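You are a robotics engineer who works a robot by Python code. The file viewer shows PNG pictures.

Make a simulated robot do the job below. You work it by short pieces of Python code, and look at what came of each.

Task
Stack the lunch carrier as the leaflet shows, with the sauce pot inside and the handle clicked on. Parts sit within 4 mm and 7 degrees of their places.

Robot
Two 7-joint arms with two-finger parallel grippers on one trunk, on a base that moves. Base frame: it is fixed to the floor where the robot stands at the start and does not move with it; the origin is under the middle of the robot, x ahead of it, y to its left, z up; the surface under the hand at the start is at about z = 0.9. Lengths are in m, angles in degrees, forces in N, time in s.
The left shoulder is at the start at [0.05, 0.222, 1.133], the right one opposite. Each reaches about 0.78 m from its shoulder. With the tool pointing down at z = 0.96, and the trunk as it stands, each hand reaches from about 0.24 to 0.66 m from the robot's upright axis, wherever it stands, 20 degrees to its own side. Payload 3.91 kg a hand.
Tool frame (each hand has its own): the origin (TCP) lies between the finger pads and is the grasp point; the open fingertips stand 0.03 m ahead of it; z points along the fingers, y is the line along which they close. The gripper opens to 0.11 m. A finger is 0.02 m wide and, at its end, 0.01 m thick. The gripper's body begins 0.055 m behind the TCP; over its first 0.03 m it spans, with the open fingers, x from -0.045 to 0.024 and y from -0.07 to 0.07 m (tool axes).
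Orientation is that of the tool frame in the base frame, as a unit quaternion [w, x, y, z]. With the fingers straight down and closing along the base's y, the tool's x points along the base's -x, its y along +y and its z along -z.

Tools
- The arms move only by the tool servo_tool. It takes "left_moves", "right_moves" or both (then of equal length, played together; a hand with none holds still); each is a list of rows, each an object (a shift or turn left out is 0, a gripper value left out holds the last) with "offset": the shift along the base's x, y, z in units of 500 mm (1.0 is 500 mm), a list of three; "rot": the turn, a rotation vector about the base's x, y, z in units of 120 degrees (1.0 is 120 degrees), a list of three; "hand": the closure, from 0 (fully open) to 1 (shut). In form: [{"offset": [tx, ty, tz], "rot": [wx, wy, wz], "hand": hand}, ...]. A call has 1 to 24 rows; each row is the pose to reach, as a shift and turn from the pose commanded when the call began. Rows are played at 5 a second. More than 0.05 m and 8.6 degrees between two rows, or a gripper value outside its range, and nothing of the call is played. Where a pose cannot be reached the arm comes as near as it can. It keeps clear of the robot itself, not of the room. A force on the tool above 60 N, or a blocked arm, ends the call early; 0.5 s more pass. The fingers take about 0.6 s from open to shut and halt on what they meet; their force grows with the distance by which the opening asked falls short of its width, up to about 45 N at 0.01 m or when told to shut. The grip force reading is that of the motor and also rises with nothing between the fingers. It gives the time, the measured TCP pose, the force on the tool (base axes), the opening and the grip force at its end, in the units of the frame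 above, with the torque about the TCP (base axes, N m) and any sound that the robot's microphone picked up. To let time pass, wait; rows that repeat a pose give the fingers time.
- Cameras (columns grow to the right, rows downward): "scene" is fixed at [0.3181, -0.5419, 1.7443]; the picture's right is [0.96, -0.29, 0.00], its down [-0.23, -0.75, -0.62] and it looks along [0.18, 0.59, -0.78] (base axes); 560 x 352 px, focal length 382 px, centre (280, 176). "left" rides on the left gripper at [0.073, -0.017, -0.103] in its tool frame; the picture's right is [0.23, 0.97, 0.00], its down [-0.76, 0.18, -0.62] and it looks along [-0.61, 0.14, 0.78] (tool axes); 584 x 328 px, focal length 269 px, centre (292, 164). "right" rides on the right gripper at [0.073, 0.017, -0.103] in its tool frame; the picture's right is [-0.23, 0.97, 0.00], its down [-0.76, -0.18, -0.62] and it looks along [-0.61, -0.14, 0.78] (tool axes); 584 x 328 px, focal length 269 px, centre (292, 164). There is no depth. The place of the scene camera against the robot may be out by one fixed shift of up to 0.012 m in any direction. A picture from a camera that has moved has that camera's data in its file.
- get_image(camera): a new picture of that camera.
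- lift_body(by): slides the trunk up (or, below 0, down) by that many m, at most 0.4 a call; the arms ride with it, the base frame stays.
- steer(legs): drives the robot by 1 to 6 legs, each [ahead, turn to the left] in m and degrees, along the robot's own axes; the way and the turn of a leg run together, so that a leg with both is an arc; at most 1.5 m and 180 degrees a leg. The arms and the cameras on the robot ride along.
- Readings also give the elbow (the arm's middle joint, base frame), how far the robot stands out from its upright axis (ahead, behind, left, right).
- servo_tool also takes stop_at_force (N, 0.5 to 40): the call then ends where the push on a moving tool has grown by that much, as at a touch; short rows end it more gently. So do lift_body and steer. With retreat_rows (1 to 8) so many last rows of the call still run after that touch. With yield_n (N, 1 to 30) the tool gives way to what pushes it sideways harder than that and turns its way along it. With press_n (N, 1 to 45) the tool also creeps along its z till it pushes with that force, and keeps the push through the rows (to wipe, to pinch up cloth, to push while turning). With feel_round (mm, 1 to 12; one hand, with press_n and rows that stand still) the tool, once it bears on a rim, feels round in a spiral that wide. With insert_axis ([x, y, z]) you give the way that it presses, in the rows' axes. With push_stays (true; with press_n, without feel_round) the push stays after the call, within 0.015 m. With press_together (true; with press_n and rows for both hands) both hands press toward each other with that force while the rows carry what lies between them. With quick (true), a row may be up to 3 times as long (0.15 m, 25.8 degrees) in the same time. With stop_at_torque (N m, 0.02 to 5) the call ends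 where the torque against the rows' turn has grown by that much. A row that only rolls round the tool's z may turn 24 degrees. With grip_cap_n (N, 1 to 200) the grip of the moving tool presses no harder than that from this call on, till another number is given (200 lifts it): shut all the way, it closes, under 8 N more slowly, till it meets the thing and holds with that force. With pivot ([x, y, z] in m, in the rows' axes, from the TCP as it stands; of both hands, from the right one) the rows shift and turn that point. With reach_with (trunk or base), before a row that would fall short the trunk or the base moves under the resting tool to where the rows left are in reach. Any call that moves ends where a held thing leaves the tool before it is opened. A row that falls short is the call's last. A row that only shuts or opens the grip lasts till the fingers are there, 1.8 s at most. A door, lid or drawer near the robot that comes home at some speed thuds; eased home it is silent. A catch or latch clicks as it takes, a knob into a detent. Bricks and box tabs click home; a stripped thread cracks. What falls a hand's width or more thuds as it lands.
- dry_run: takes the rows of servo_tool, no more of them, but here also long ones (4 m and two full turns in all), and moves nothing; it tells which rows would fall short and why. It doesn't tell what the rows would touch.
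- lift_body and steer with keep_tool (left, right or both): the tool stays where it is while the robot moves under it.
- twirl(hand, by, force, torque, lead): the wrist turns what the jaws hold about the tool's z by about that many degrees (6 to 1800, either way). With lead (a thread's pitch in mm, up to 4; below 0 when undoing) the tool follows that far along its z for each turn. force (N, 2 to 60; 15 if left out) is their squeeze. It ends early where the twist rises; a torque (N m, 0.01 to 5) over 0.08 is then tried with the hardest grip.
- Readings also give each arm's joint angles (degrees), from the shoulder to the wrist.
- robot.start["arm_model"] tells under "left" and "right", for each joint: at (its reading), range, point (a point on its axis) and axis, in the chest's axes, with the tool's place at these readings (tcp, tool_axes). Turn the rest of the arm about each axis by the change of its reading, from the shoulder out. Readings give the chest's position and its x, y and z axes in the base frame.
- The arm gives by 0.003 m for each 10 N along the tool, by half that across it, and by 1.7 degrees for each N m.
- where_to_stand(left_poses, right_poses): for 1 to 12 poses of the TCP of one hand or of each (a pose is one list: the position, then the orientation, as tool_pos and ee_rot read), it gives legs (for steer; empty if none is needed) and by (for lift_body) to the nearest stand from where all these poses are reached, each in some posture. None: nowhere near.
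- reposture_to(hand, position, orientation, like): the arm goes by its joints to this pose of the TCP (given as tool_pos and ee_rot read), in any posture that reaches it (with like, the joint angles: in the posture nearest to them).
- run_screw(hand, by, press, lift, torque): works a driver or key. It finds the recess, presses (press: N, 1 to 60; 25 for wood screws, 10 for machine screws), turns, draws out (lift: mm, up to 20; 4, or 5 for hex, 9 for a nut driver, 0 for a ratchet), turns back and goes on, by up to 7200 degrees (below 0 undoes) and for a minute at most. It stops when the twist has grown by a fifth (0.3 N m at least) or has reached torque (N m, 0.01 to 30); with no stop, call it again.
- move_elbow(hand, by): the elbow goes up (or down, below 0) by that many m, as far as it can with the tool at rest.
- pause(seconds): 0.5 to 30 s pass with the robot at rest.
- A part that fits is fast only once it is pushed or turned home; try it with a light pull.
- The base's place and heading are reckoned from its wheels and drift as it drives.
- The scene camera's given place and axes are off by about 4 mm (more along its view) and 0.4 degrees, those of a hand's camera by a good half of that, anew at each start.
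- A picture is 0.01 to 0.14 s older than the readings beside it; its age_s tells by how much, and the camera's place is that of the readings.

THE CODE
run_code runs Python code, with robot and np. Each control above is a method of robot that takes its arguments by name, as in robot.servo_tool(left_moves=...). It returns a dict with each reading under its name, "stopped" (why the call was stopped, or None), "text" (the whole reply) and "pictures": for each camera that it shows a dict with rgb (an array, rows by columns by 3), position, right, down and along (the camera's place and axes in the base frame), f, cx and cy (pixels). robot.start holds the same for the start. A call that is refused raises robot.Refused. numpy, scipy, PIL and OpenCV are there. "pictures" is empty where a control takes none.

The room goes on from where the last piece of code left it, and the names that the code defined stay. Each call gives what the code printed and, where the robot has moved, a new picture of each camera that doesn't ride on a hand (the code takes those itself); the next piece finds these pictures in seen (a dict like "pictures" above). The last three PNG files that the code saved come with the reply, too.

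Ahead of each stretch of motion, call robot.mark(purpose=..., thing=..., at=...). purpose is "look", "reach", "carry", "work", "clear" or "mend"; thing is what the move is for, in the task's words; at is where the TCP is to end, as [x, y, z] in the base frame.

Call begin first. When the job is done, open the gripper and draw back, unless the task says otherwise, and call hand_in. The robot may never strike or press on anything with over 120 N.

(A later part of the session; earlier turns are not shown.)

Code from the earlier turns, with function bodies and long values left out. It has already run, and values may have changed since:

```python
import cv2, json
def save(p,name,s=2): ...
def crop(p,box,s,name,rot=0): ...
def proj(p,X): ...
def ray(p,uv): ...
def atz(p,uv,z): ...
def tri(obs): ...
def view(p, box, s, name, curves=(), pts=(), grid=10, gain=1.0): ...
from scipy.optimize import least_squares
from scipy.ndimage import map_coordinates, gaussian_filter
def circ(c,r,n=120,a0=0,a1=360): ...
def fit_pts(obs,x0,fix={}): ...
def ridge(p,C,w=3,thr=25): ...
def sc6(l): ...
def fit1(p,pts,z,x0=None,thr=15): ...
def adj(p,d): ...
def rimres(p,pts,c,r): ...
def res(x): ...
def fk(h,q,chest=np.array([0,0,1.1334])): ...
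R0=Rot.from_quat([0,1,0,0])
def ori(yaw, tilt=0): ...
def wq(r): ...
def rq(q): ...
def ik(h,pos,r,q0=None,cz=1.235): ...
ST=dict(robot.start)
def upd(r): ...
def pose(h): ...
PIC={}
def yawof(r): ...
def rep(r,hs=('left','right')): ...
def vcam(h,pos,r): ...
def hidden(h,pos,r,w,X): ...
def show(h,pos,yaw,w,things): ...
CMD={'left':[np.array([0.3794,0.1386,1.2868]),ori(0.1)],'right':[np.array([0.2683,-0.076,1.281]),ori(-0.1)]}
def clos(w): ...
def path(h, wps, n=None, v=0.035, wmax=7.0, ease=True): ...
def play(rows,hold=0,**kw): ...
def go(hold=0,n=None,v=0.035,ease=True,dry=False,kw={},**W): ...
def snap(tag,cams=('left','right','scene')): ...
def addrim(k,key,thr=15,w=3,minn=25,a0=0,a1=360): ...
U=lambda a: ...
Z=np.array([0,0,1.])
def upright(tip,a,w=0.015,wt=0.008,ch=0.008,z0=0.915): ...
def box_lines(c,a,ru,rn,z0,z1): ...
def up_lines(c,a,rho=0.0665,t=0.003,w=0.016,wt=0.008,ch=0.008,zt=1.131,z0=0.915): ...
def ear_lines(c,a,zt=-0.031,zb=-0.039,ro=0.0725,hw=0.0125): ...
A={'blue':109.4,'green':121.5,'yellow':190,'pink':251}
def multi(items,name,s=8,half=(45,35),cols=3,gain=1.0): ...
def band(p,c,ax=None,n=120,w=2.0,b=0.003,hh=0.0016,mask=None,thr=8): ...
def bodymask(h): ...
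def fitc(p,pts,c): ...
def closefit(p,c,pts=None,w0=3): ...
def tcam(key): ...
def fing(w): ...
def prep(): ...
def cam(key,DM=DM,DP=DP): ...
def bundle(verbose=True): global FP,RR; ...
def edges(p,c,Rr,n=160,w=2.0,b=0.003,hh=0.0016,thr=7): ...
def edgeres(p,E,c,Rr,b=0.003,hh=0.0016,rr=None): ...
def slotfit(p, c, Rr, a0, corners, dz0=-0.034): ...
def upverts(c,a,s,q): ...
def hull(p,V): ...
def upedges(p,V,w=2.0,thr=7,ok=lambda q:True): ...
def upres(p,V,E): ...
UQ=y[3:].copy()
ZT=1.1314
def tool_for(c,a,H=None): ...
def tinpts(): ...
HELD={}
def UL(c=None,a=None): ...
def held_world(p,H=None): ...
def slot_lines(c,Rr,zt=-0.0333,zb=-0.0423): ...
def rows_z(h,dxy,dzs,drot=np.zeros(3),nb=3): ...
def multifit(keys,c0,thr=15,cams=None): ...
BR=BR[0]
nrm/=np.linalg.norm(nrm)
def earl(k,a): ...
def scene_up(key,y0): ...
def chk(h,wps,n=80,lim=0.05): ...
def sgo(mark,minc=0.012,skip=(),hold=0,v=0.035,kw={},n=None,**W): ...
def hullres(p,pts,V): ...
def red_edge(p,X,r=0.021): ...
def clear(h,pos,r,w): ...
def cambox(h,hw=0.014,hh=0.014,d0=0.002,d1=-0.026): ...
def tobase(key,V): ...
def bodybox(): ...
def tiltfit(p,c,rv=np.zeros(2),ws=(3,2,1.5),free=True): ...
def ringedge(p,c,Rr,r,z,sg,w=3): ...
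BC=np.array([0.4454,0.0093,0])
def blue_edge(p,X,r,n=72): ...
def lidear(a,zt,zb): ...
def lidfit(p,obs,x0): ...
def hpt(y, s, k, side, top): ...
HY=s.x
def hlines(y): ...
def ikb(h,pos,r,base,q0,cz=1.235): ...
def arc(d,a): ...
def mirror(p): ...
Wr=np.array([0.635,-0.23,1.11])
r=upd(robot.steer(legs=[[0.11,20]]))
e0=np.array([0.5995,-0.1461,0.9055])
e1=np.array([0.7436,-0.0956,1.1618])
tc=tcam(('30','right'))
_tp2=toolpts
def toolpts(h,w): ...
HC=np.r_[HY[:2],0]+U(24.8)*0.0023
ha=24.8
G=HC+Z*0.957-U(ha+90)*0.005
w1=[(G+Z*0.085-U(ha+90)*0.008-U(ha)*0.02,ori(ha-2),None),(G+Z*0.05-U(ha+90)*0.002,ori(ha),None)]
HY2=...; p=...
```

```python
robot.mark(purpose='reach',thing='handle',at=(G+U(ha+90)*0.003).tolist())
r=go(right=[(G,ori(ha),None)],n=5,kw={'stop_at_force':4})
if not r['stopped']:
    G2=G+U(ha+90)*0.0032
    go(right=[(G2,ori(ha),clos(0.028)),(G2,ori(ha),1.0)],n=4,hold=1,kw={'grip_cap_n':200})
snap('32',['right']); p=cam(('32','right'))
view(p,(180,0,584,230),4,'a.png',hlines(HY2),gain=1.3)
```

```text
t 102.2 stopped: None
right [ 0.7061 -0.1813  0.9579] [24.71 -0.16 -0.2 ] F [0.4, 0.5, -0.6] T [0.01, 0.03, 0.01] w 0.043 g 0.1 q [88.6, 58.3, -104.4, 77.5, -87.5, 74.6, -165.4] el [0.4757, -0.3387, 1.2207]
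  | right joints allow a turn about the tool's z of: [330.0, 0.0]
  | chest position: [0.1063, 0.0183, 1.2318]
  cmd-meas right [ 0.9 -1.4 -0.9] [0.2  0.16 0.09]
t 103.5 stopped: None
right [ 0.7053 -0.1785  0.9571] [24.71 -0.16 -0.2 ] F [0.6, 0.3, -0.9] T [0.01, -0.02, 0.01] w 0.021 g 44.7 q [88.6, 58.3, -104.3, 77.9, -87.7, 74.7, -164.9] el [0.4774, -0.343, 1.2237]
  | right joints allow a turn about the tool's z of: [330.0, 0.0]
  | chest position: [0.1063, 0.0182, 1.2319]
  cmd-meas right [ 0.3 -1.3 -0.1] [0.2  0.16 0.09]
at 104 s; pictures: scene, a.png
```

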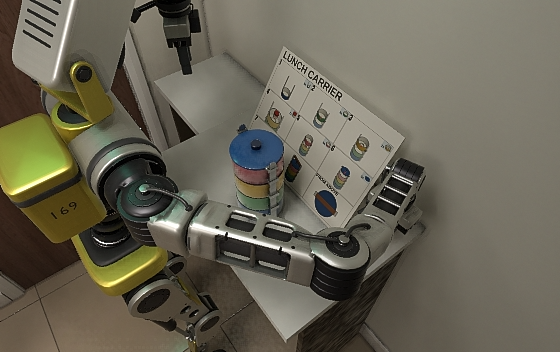

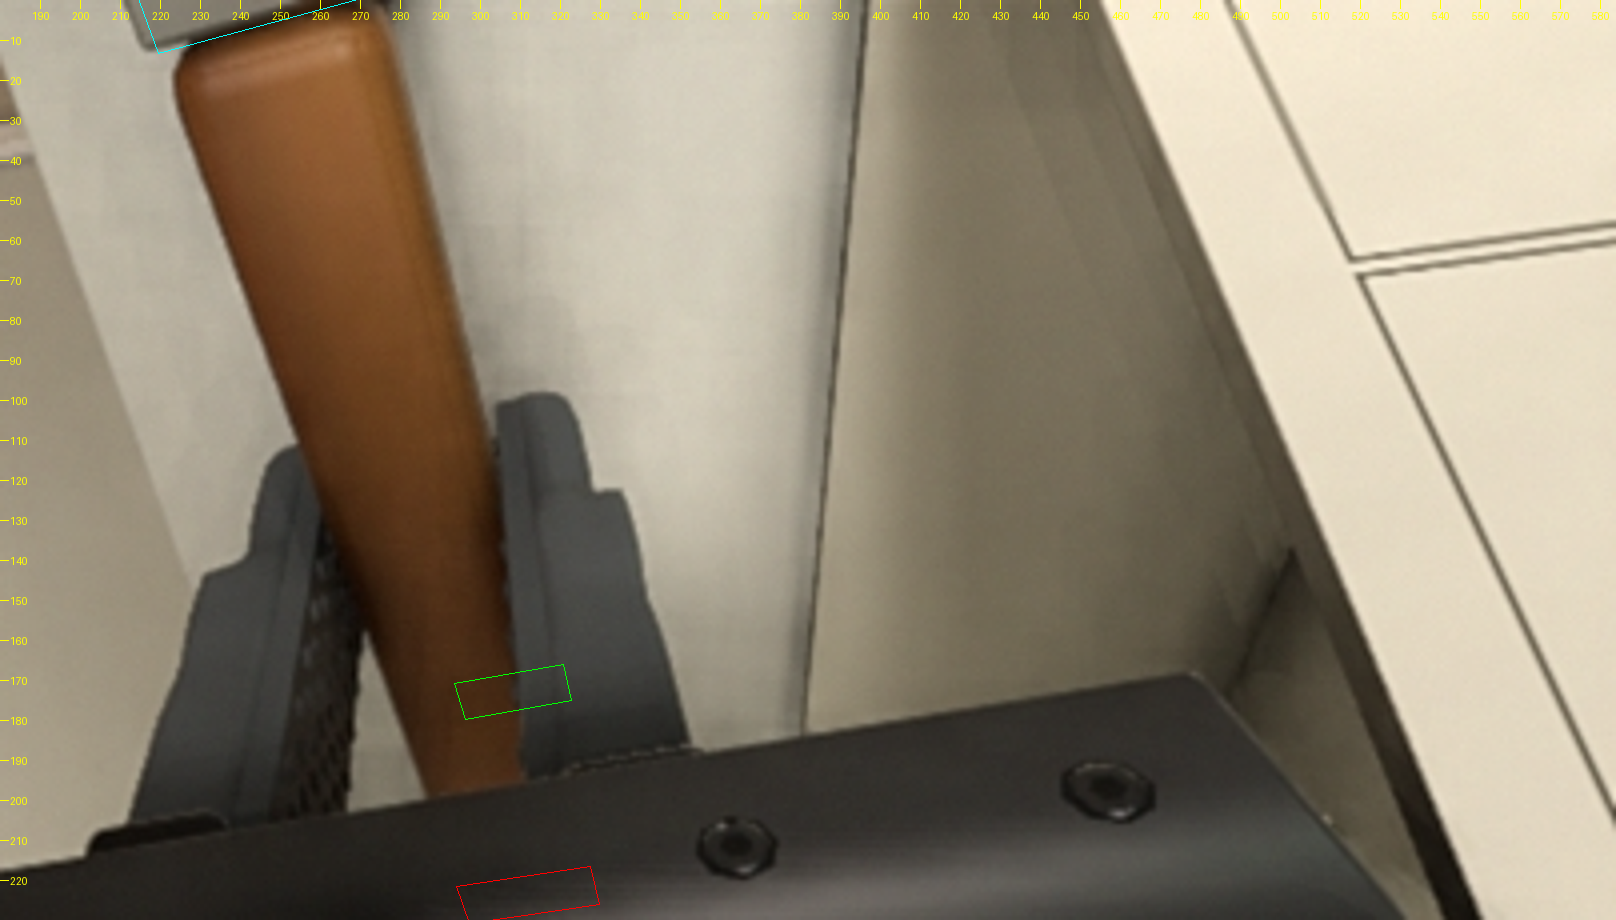

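```python
hc_t=p['TRa'].inv().apply(HC+Z*HY[3]-p['TPa']); print(hc_t)
# near post's inner top edge as seen now
tc=tcam(('32','right'))
view(tc,(205,0,290,30),16,'c.png',gain=1.5)
pl=cam(('30','left'))
multi([(pl,BC+s*U(104.6)*0.0673+Z*1.124,[]) for s in(1,-1)],'a.png',s=18,half=(22,20),gain=1.2)
# dark lines between the tins, visible half only
o=[]
for z in(0.9533,1.0053,1.0573):
    b=np.array(ridge(pl,circ(BC+Z*z,0.0603,80,125,215),w=3,thr=8)); 
    s=least_squares(lambda y:rimres(pl,b,np.r_[y,z],0.0603),BC[:2],loss='soft_l1',f_scale=0.2,x_scale=0.001); print(z,len(b),s.x,np.median(abs(s.fun)))
E=blue_edge(pl,BC+Z*1.114+[0,0.003,0],0.06,120); print(len(E))
s=least_squares(lambda y:hullres(pl,E,np.vstack([circ(np.r_[y,1.1145],0.06,120),circ(np.r_[y,1.111],0.06,120)])),BC[:2],loss='cauchy',f_scale=0.3,x_scale=0.001); print('lid',s.x,np.median(abs(s.fun)))
p28=cam(('28','left'))
multi([(p28,BC+s*U(104.6)*0.0673+Z*1.122,[]) for s in(1,-1)],'b.png',s=12,half=(30,35),gain=1.2)
```

```text
[-0.0003  0.0004  0.0083]
0.9533 65 [0.4489 0.01  ] 0.10444084591056936
1.0053 50 [0.4488 0.0113] 0.07660719782873998
1.0573 46 [0.4487 0.012 ] 0.11554242046136717
72
lid [0.4453 0.0135] 0.2697061484283836
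at 104 s; pictures: c.png, a.png, b.png
```

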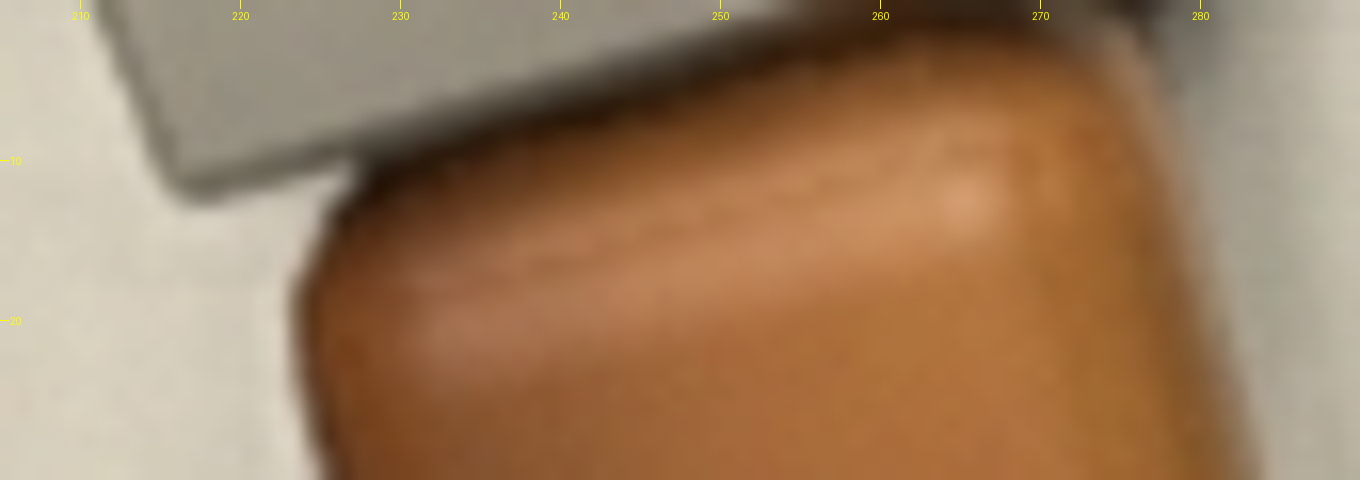

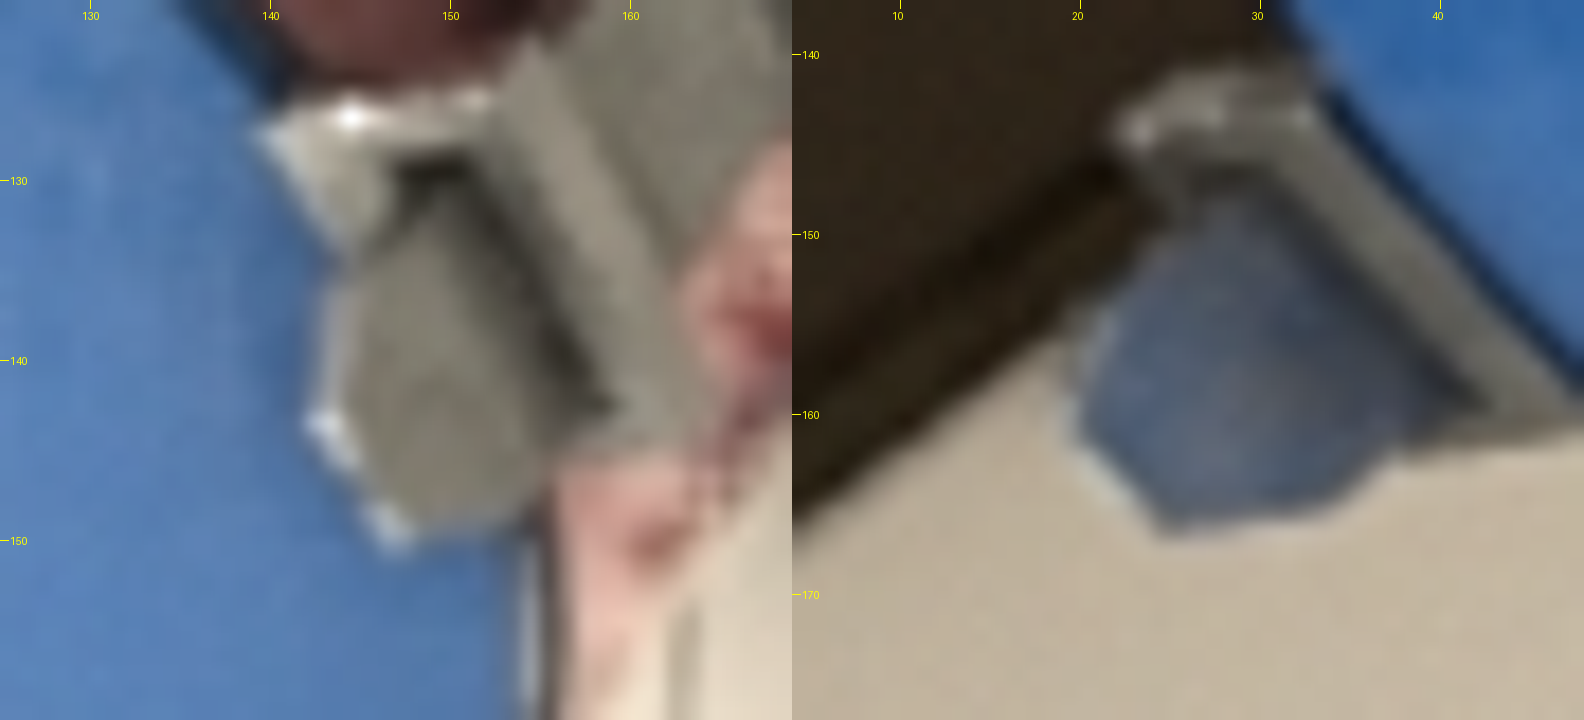

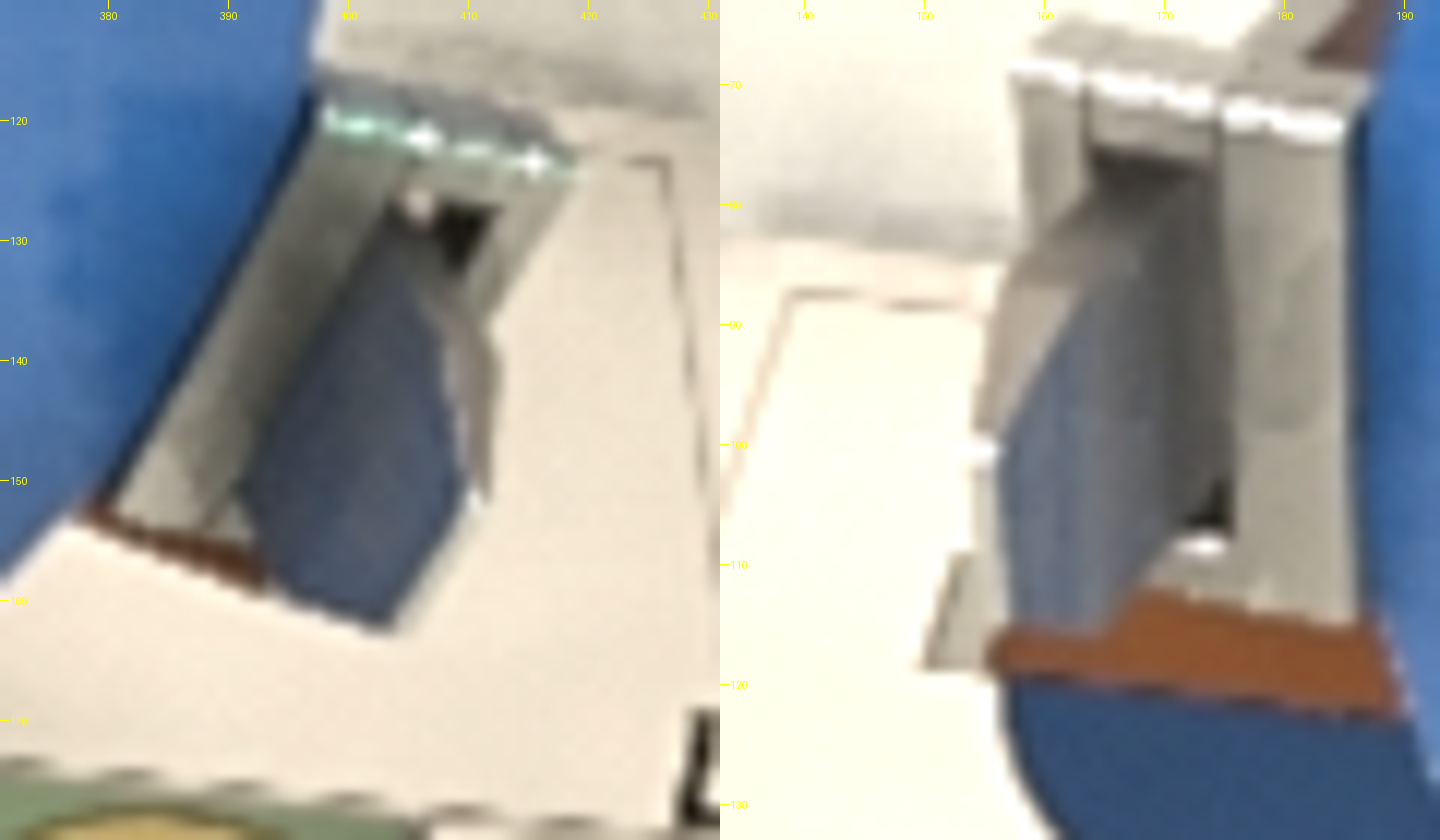

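```python
def tips(p,a,b):
    for z in(1.130,1.1314,1.133):
        Lp=np.mean([atz(p,q,z) for q in a],0); Rp=np.mean([atz(p,q,z) for q in b],0); d=Lp-Rp
        print(z,((Lp+Rp)/2)[:2],round(np.linalg.norm(d),4),round(np.degrees(np.arctan2(d[1],d[0])),2))
tips(pl,[(143,142),(147,150)],[(19.3,160.5),(24.3,166.5)]); tips(p28,[(410.5,151.5),(403.3,162)],[(155,100.5),(156,117)])
BC_old=BC.copy()
BC=np.array([0.4472,0.0108,0]); A['blue']=104.4
HOLD={'c':np.array([-0.0003,0,0.0083]),'R':R0.inv()}   # handle frame: origin top middle, x along the bar
hp=np.array([[x,y,z] for x in np.linspace(-0.072,0.072,13) for y in(-0.011,0.011) for z in(0,-0.018)]+[[s*x,y,z] for s in(1,-1) for x in(0.062,0.067,0.072) for y in(-0.011,0,0.011) for z in(-0.025,-0.0375,-0.05)])
HELD['right']=HOLD['c']+HOLD['R'].apply(hp)
Pt,Rt=tool_for(BC+Z*(ZT+0.007+0.049),A['blue']-180); print(Pt,yawof(Rt))
p0,r0=CMD['right']; yw=yawof(Rt)[0]
wr=[(p0+Z*0.04-U(114.8)*0.006,r0,None),(p0+Z*0.13-U(114.8)*0.02-U(24.8)*0.035,ori(17),None),((0.585,-0.17,1.195),ori(-15),None),((0.49,-0.06,1.222),ori(-55),None),(Pt+[0.003,-0.004,0.016],Rt,None),(Pt,Rt,None)]
chk('right',wr); go(right=wr,dry=True,v=0.033)
```

```text
1.13 [0.4489 0.0087] 0.1359 104.72
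1.1314 [0.4477 0.01  ] 0.135 104.72
1.133 [0.4464 0.0114] 0.134 104.72
1.13 [0.4475 0.0105] 0.1375 104.8
1.1314 [0.4467 0.0102] 0.136 104.8
1.133 [0.4458 0.0097] 0.1342 104.8
[0.4471 0.0111 1.1957] [-75.6   0.   -0. ]
right {'body-leaf': (0.009, 0), 'fing-leaf': (0.046, 0), 'held-up': (0.006, 79), 'held-leaf': (0.049, 0), 'held-wall': (0.031, 5), 'held-tin': (0.021, 79)}
21 every row is in reach
at 104 s; pictures: scene
```

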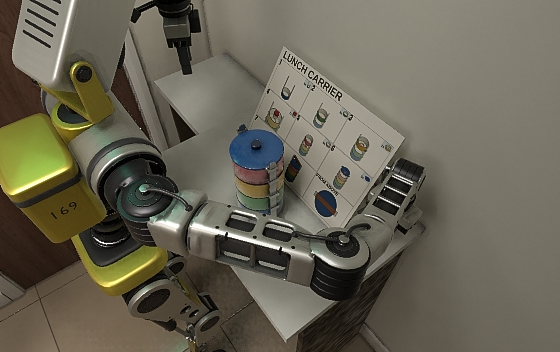

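```python
BC=np.array([0.4471,0.0106,0]); A['blue']=104.72; ZT=1.1322; UQ[5]=ZT
Pt,Rt=tool_for(BC+Z*(ZT+0.008+0.049),A['blue']-180)
wr=wr[:4]+[(Pt+[0.003,-0.004,0.015],Rt,None),(Pt,Rt,None)]
def hl_world(p,H=None):
    c,Rr=held_world(p,H); y=np.array([0,0,0,0,0.072,0.062,0.0117,-0.049]); return [c+Rr.apply(l) for l in hlines(y)],c,Rr
if sgo(('carry','handle'),minc=0.006,right=wr,v=0.033,hold=1):
    snap('33'); p=cam(('33','right')); hl,c,Rr=hl_world(p); print(c,Rr.as_euler('zyx',degrees=True))
    view(p,(150,0,450,220),5,'a.png',[circ(np.r_[0.4456,0.0125,1.114],0.06)]+UL()+hl,gain=1.1)
    view(cam(('33','left')),(0,90,200,230),8,'b.png',hl)
    view(cam(('33','scene')),(220,95,305,195),12,'c.png',gain=1.3)
```

```text
right {'body-leaf': (0.009, 0), 'fing-leaf': (0.046, 0), 'held-up': (0.007, 79), 'held-leaf': (0.049, 0), 'held-wall': (0.031, 5), 'held-tin': (0.023, 79)}
21 every row is in reach
t 108.1 stopped: None
right [0.4469 0.0092 1.1961] [-75.21   0.02   0.16] F [-0.2, 0.2, -0.8] T [0.02, 0.03, -0.01] w 0.021 g 45.3 q [124.6, 41.7, -94.7, 121.2, -58.3, 92.4, -5.3] el [0.4764, -0.2743, 1.3657]
  | right joints allow a turn about the tool's z of: [210.0, -170.0]
  | chest position: [0.1073, 0.0187, 1.2296]
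  cmd-meas right [0.1 1.7 1.4] [-0.16 -0.02 -0.07]
[0.447  0.0089 1.1875] [-75.2547   0.121    0.055 ]
at 108 s; pictures: scene, a.png, b.png, c.png
```

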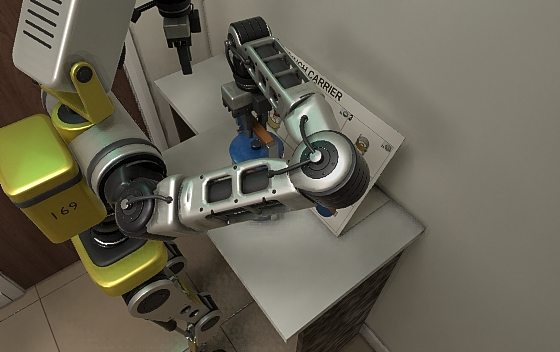

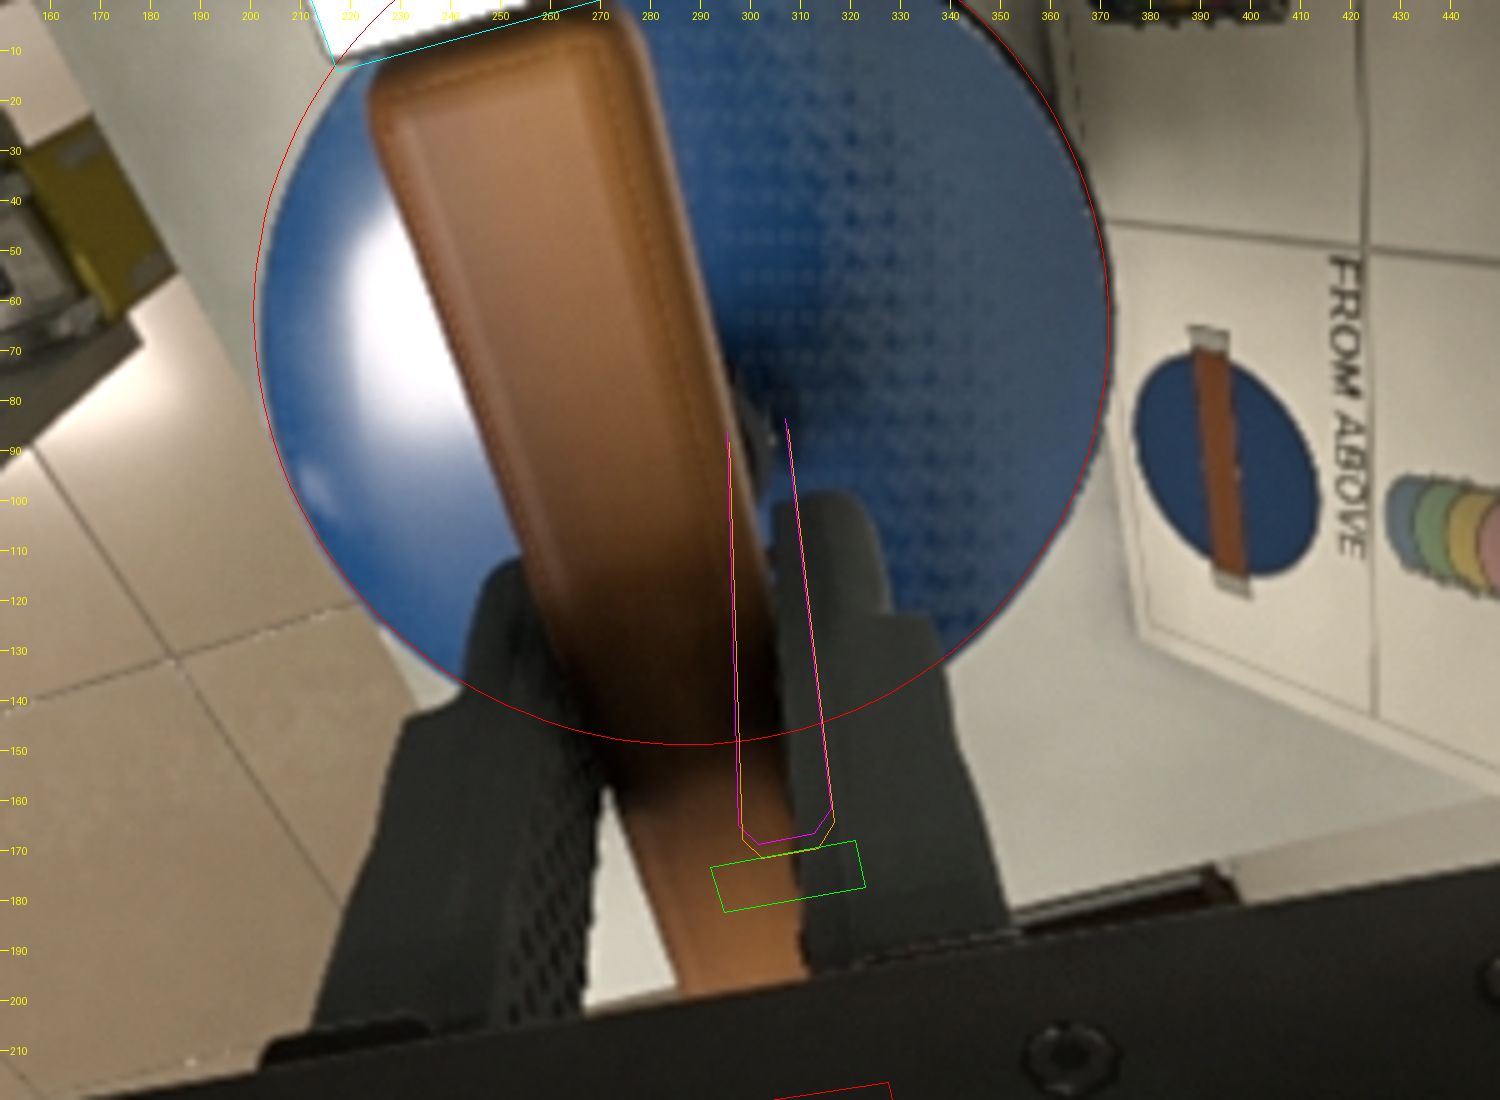

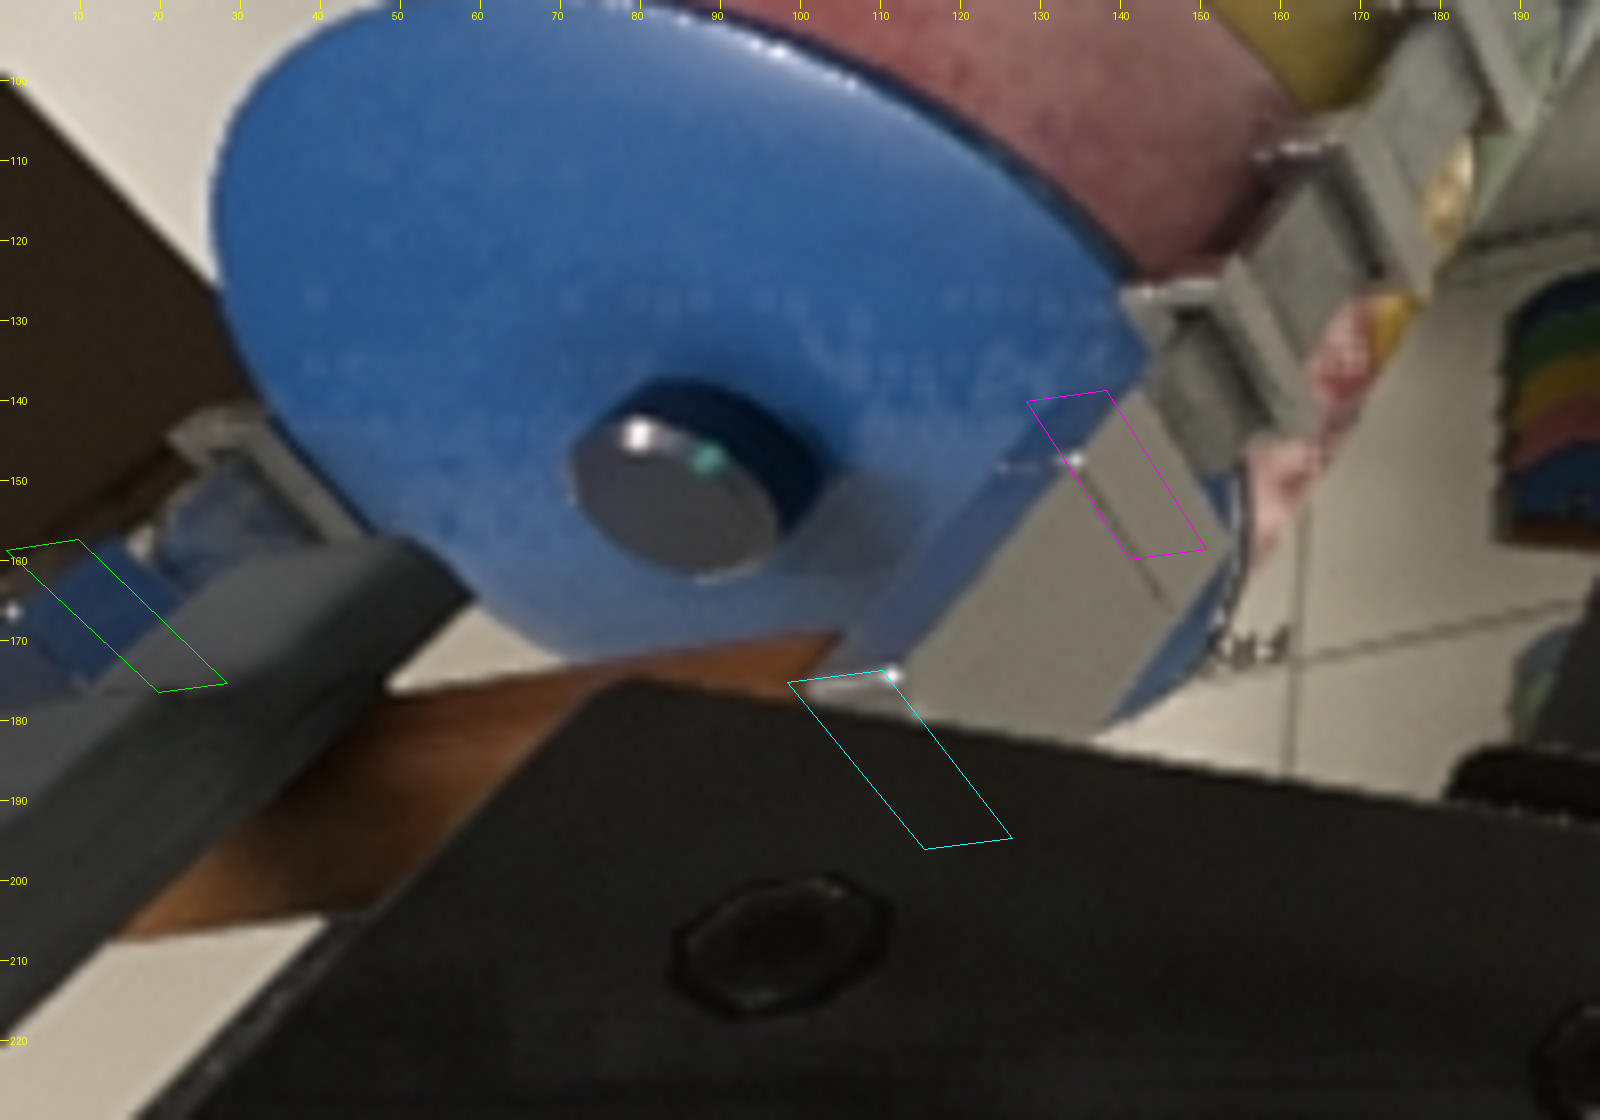

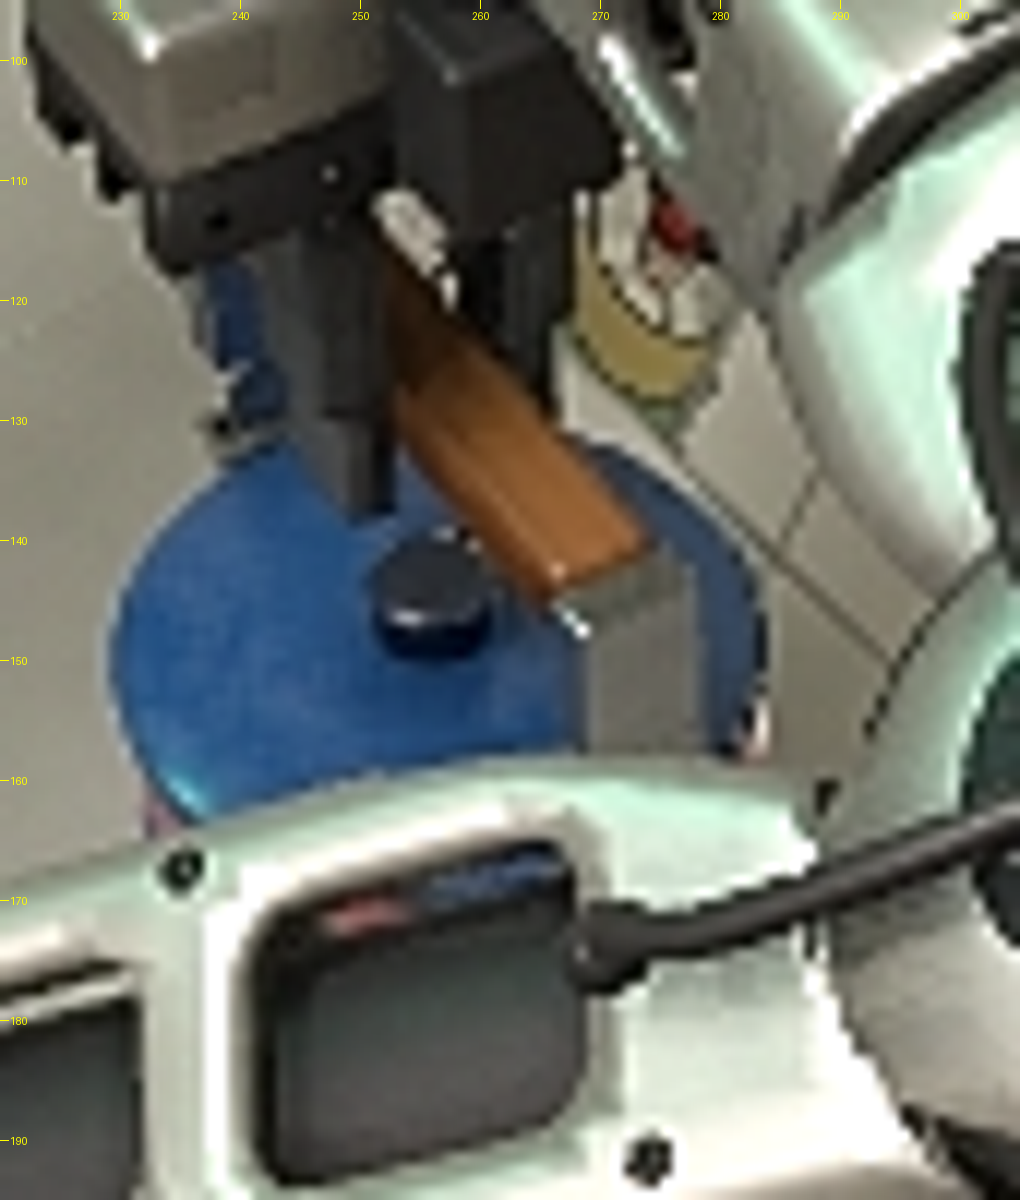

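```python
pl3=cam(('33','left'))
a=cv2.cvtColor(PIC['30','left']['rgb'],cv2.COLOR_RGB2GRAY).astype(np.float32); b=cv2.cvtColor(PIC['33','left']['rgb'],cv2.COLOR_RGB2GRAY).astype(np.float32)
def shift(box):
    ys,xs=np.mgrid[box[1]:box[3],box[0]:box[2]]; A0=a[ys,xs]; A0=(A0-A0.mean())/A0.std()
    def f(d): B_=map_coordinates(b,[ys+d[1],xs+d[0]],order=3); return ((B_-B_.mean())/B_.std()-A0).ravel()
    return least_squares(f,[-0.5,0.1],loss='soft_l1',f_scale=0.3,diff_step=None,x_scale=1,jac=lambda d:np.stack([(f(d+e)-f(d-e))/0.1 for e in np.eye(2)*0.05],1)).x
sL=shift((135,100,185,135)); sR=shift((15,105,50,152)); print(sL,sR)
tips(pl3,np.array([(143,142),(147,150)])+sL,np.array([(19.3,160.5),(24.3,166.5)])+sR)
view(pl3,(95,125,170,190),18,'a.png',gain=1.5); view(pl3,(0,138,50,190),18,'b.png',gain=1.8)
E=blue_edge(p,np.r_[0.4465,0.012,1.114],0.06,120); print(len(E))
for z in(1.113,1.1145,1.116):
    s=least_squares(lambda y:hullres(p,E[E[:,0]<260],np.vstack([circ(np.r_[y,z],0.06,120),circ(np.r_[y,z-0.0035],0.06,120)])),BC[:2],loss='cauchy',f_scale=0.3,x_scale=0.001)
    s2=least_squares(lambda y:hullres(p,E,np.vstack([circ(np.r_[y,z],0.06,120),circ(np.r_[y,z-0.0035],0.06,120)])),BC[:2],loss='cauchy',f_scale=0.3,x_scale=0.001); print('lid',z,s.x,s2.x,np.median(abs(s2.fun)).round(2))
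print('lid rel. uprights in 28:',held_world(p28,{'c':np.array([-0.0011,0.0002,0.0361]),'R':R0})[0])
```

```text
[ 0.0495 -0.1699] [-0.0406  0.091 ]
1.13 [0.4487 0.009 ] 0.1358 104.79
1.1314 [0.4475 0.0103] 0.1349 104.79
1.133 [0.4462 0.0117] 0.1339 104.79
60
lid 1.113 [0.4458 0.0102] [0.4469 0.0117] 0.51
lid 1.1145 [0.4464 0.0108] [0.4464 0.011 ] 0.35
lid 1.116 [0.4469 0.0113] [0.4468 0.0113] 0.41
lid rel. uprights in 28: [0.4441 0.0108 1.1162]
at 108 s; pictures: a.png, b.png
```

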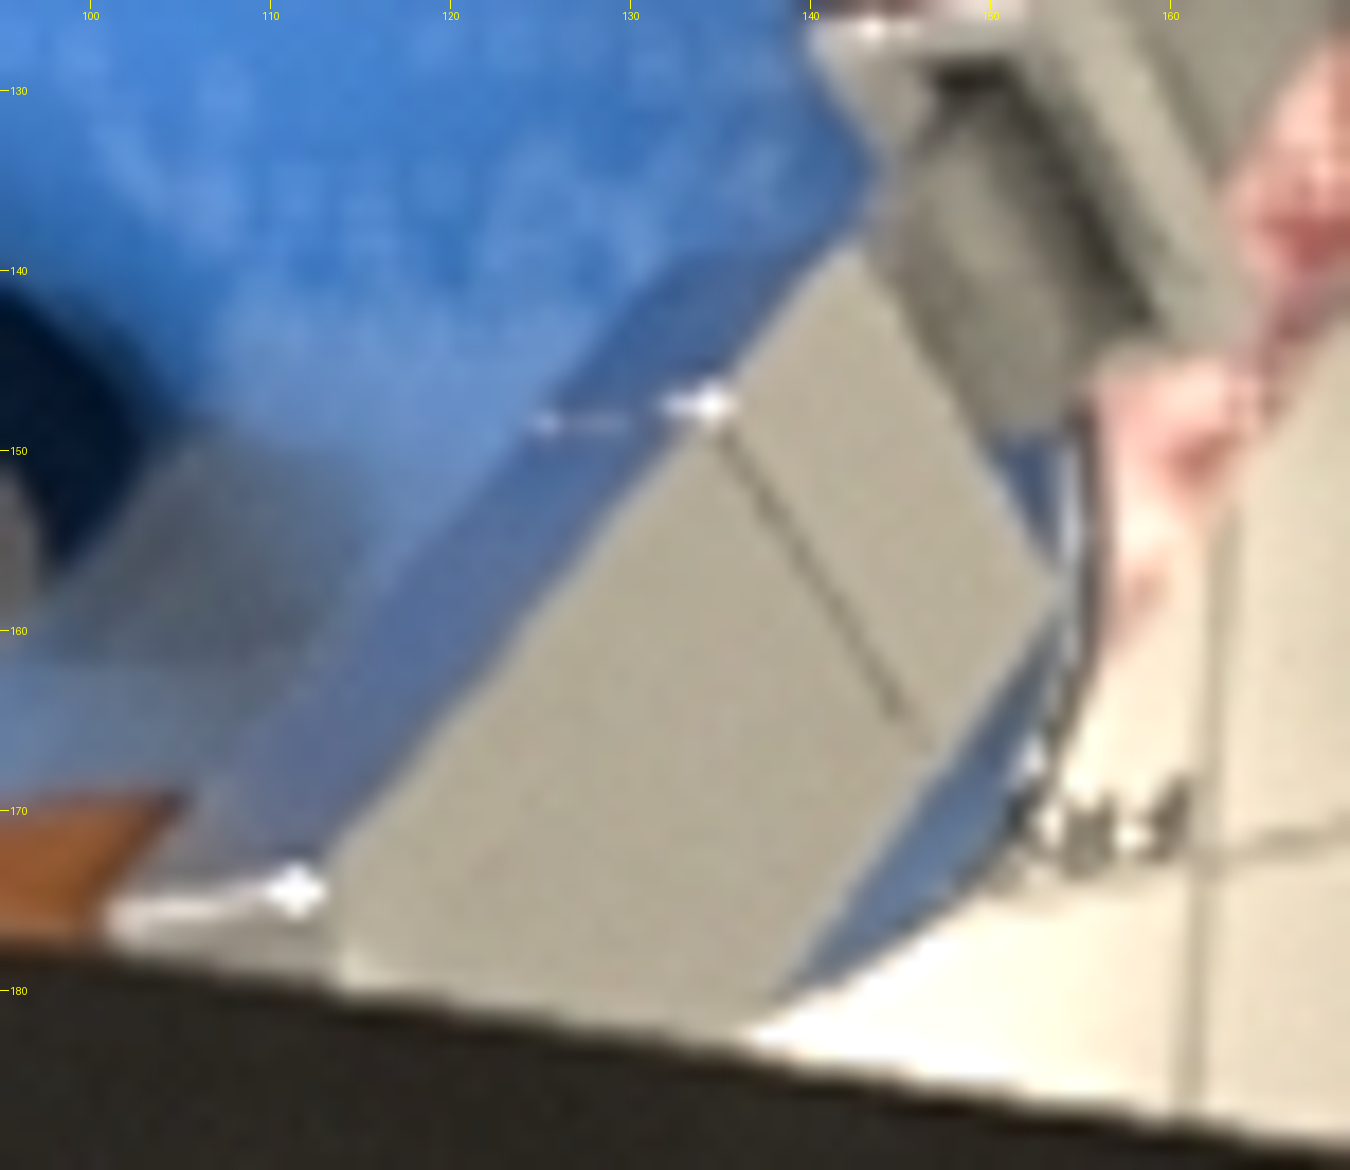

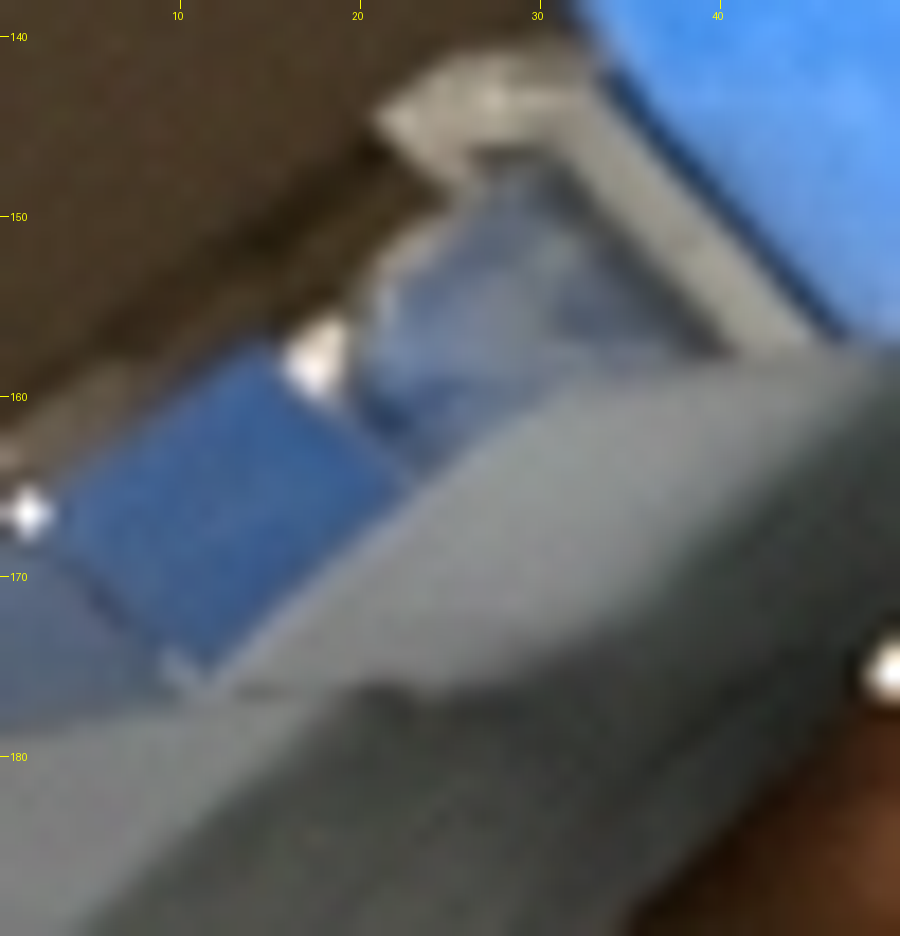

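```python
ob=[(1,'o',-1,'b',(142,138.2)),(1,'o',1,'b',(154,157.7)),(1,'i',-1,'b',(132.3,139)),(1,'o',-1,'t',(111.3,174.7)),(1,'i',-1,'t',(100.7,175.8)),(1,'o',-1,'m',(134.5,147.5)),(1,'i',-1,'m',(124.5,148.4)),
(-1,'i',-1,'b',(14.2,156.7)),(-1,'i',-1,'m',(1.7,166.5)),(-1,'o',-1,'b',(5.8,158))]
def mod(y,s,k,sd,lv):  # y: c(3), yaw, H, hw, half thickness, socket depth
    return y[:3]+U(y[3])*s*(0.0673+(y[6] if k=='o' else -y[6]))+U(y[3]-90)*sd*y[5]-Z*{'t':0,'b':y[4],'m':y[4]-y[7]}[lv]
for sz in(0.001,0.01):
    y0=np.array([0.447,0.009,1.1875,104.75,0.05,0.0117,0.005,0.014])
    s=least_squares(lambda y:np.r_[np.concatenate([proj(pl3,mod(y,*o))-uv for *o,uv in ob])/0.4,(y[2]-1.1875)/sz,(y[3]-104.75)/0.5],y0,x_scale=[.001]*3+[1]+[.001]*4); y=s.x
    d=y[:3]-np.array([0.4469,0.0109,0]); print(y,(s.fun*0.4).round(1),'du,dn',d@U(104.75),d@U(14.75),'bottom',y[2]-y[4])
```

```text
[  0.4485   0.01     1.1876 104.9197   0.0527   0.0119   0.0047   0.015 ] [-0.5 -0.5 -0.1  0.1 -0.2  0.1  0.7  0.2  0.3  0.6 -0.3 -0.5 -0.1  0.   0.1  0.  -0.2 -0.1  0.1 -0.   0.   0.1] du,dn -0.001290738541486845 0.001366323276624301 bottom 1.13484193521143
[  0.4485   0.01     1.1876 104.9223   0.0527   0.0119   0.0047   0.015 ] [-0.5 -0.5 -0.1  0.1 -0.1  0.1  0.7  0.2  0.3  0.6 -0.3 -0.5 -0.1  0.   0.1  0.  -0.2 -0.1  0.1 -0.   0.   0.1] du,dn -0.0012693468418150126 0.001354939702906544 bottom 1.1348619011829741
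at 108 s; pictures: none, as the robot has not moved
```

```python
d=0.0010*U(A['blue'])
robot.mark(purpose='carry',thing='handle',at=[0.4467,0.0102,1.178])
dzs=[0.0003,0.001,0.002,0.003,0.0042,0.0055,0.007,0.0085,0.010,0.0115,0.013,0.0145,0.016,0.0175,0.019,0.0205,0.022]
r=play({'right':rows_z('right',d[:2],dzs,nb=2)},stop_at_force=4)
snap('34'); p=cam(('34','right')); hl,c,Rr=hl_world(p); print(c,Rr.as_euler('zyx',degrees=True))
view(cam(('34','left')),(0,100,200,200),8,'b.png',gain=1.3)
```

```text
t 110.4 stopped: stopped in row 9 (right hand): the force on the tool changed by as much as was asked; the commanded pose now lies on the row's line, as far along as the tool got
right [0.4462 0.0124 1.1912] [-75.14   0.09   0.07] F [1.5, 1.2, 0.4] T [-0.11, -0.04, 0.03] w 0.021 g 44.9 q [124.8, 41.1, -96.0, 121.6, -58.8, 91.2, -5.2] el [0.4779, -0.2755, 1.3647]
  | right joints allow a turn about the tool's z of: [210.0, -170.0]
  | chest position: [0.108, 0.0187, 1.2312]
  | stopped in row 9 (right hand): the force on the tool changed by as much as was asked; the commanded pose now lies on the row's line, as far along as the tool got
  cmd-meas right [0. 0. 0.] [0. 0. 0.]
[0.4462 0.0125 1.183 ] [-75.1215   0.0944   0.0144]
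at 110 s; pictures: scene, b.png
```

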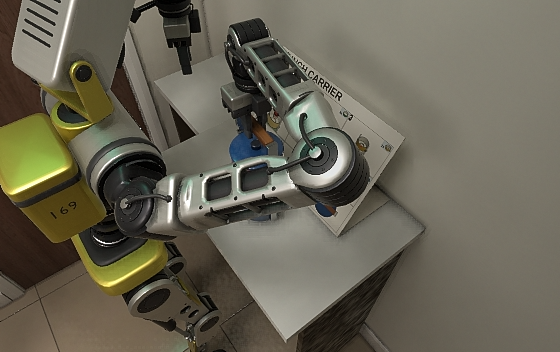

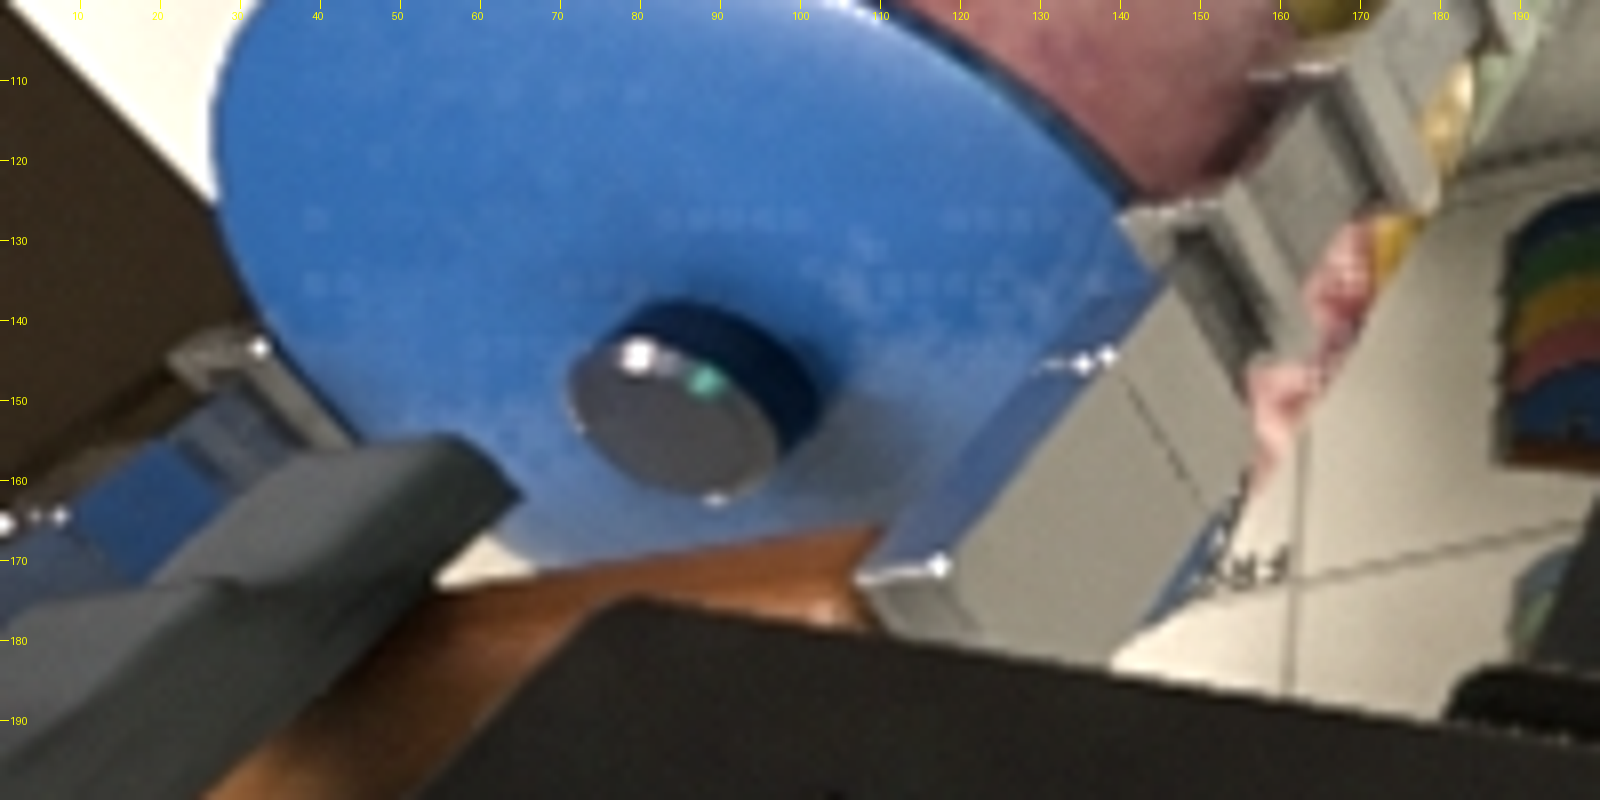

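```python
pl4=cam(('34','left'))
b=cv2.cvtColor(PIC['34','left']['rgb'],cv2.COLOR_RGB2GRAY).astype(np.float32)
for nm,bx in[('lid ear L',(140,105,185,132)),('lid edge R',(15,105,50,146)),('knob',(66,134,100,158)),('base',(120,30,205,60)),('leaflet',(255,100,300,190))]: print(nm,shift(bx).round(2))
view(pl4,(100,120,175,185),18,'a.png',gain=1.5); view(pl4,(0,135,50,187),18,'b.png',gain=1.8)
print(robot.pause(seconds=0.5)['text'])
```

```text
lid ear L [-0.01  0.02]
lid edge R [-0.06  0.18]
knob [-0.01  0.03]
base [-0.04  0.03]
leaflet [-0.03  0.06]
time: 111.0
left_tool_pos: [0.3422, 0.21, 1.2466]
left_ee_rot: [0.0, 0.067, 0.998, 0.0]
left_ft_force: [-0.8, 0.5, 0.0]
left_mean force: [-0.09, 0.21, -0.03]
left_torque: [-0.02, -0.03, 0.02]
left_width: 0.0401
left_grasp_force: 0.1
left_joint angles: [121.8, 35.1, -79.8, 117.5, -52.9, 101.4, -119.4]
left_elbow: [0.2237, 0.4625, 1.3648]
right_tool_pos: [0.4467, 0.0116, 1.1913]
right_ee_rot: [-0.002, 0.61, 0.793, 0.0]
right_ft_force: [-0.2, 0.7, 0.3]
right_mean force: [0.1, 0.27, 0.45]
right_torque: [-0.05, 0.0, 0.01]
right_width: 0.021
right_grasp_force: 44.8
right_joint angles: [124.3, 41.4, -94.9, 121.5, -58.7, 91.9, -5.0]
right_elbow: [0.4787, -0.2731, 1.3636]
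trunk travel left (down, up): [-0.472, 0.01]
robot x, y, heading: [0.105, 0.0182, 20.4]
stands out: [0.373, 0.293, 0.439, 0.465]
chest position: [0.1074, 0.0191, 1.2301]
chest axes: [[0.9381, 0.3464, -0.0001], [-0.3464, 0.9381, 0.0], [0.0001, 0.0, 1.0]]
at 111 s; pictures: scene, a.png, b.png
```

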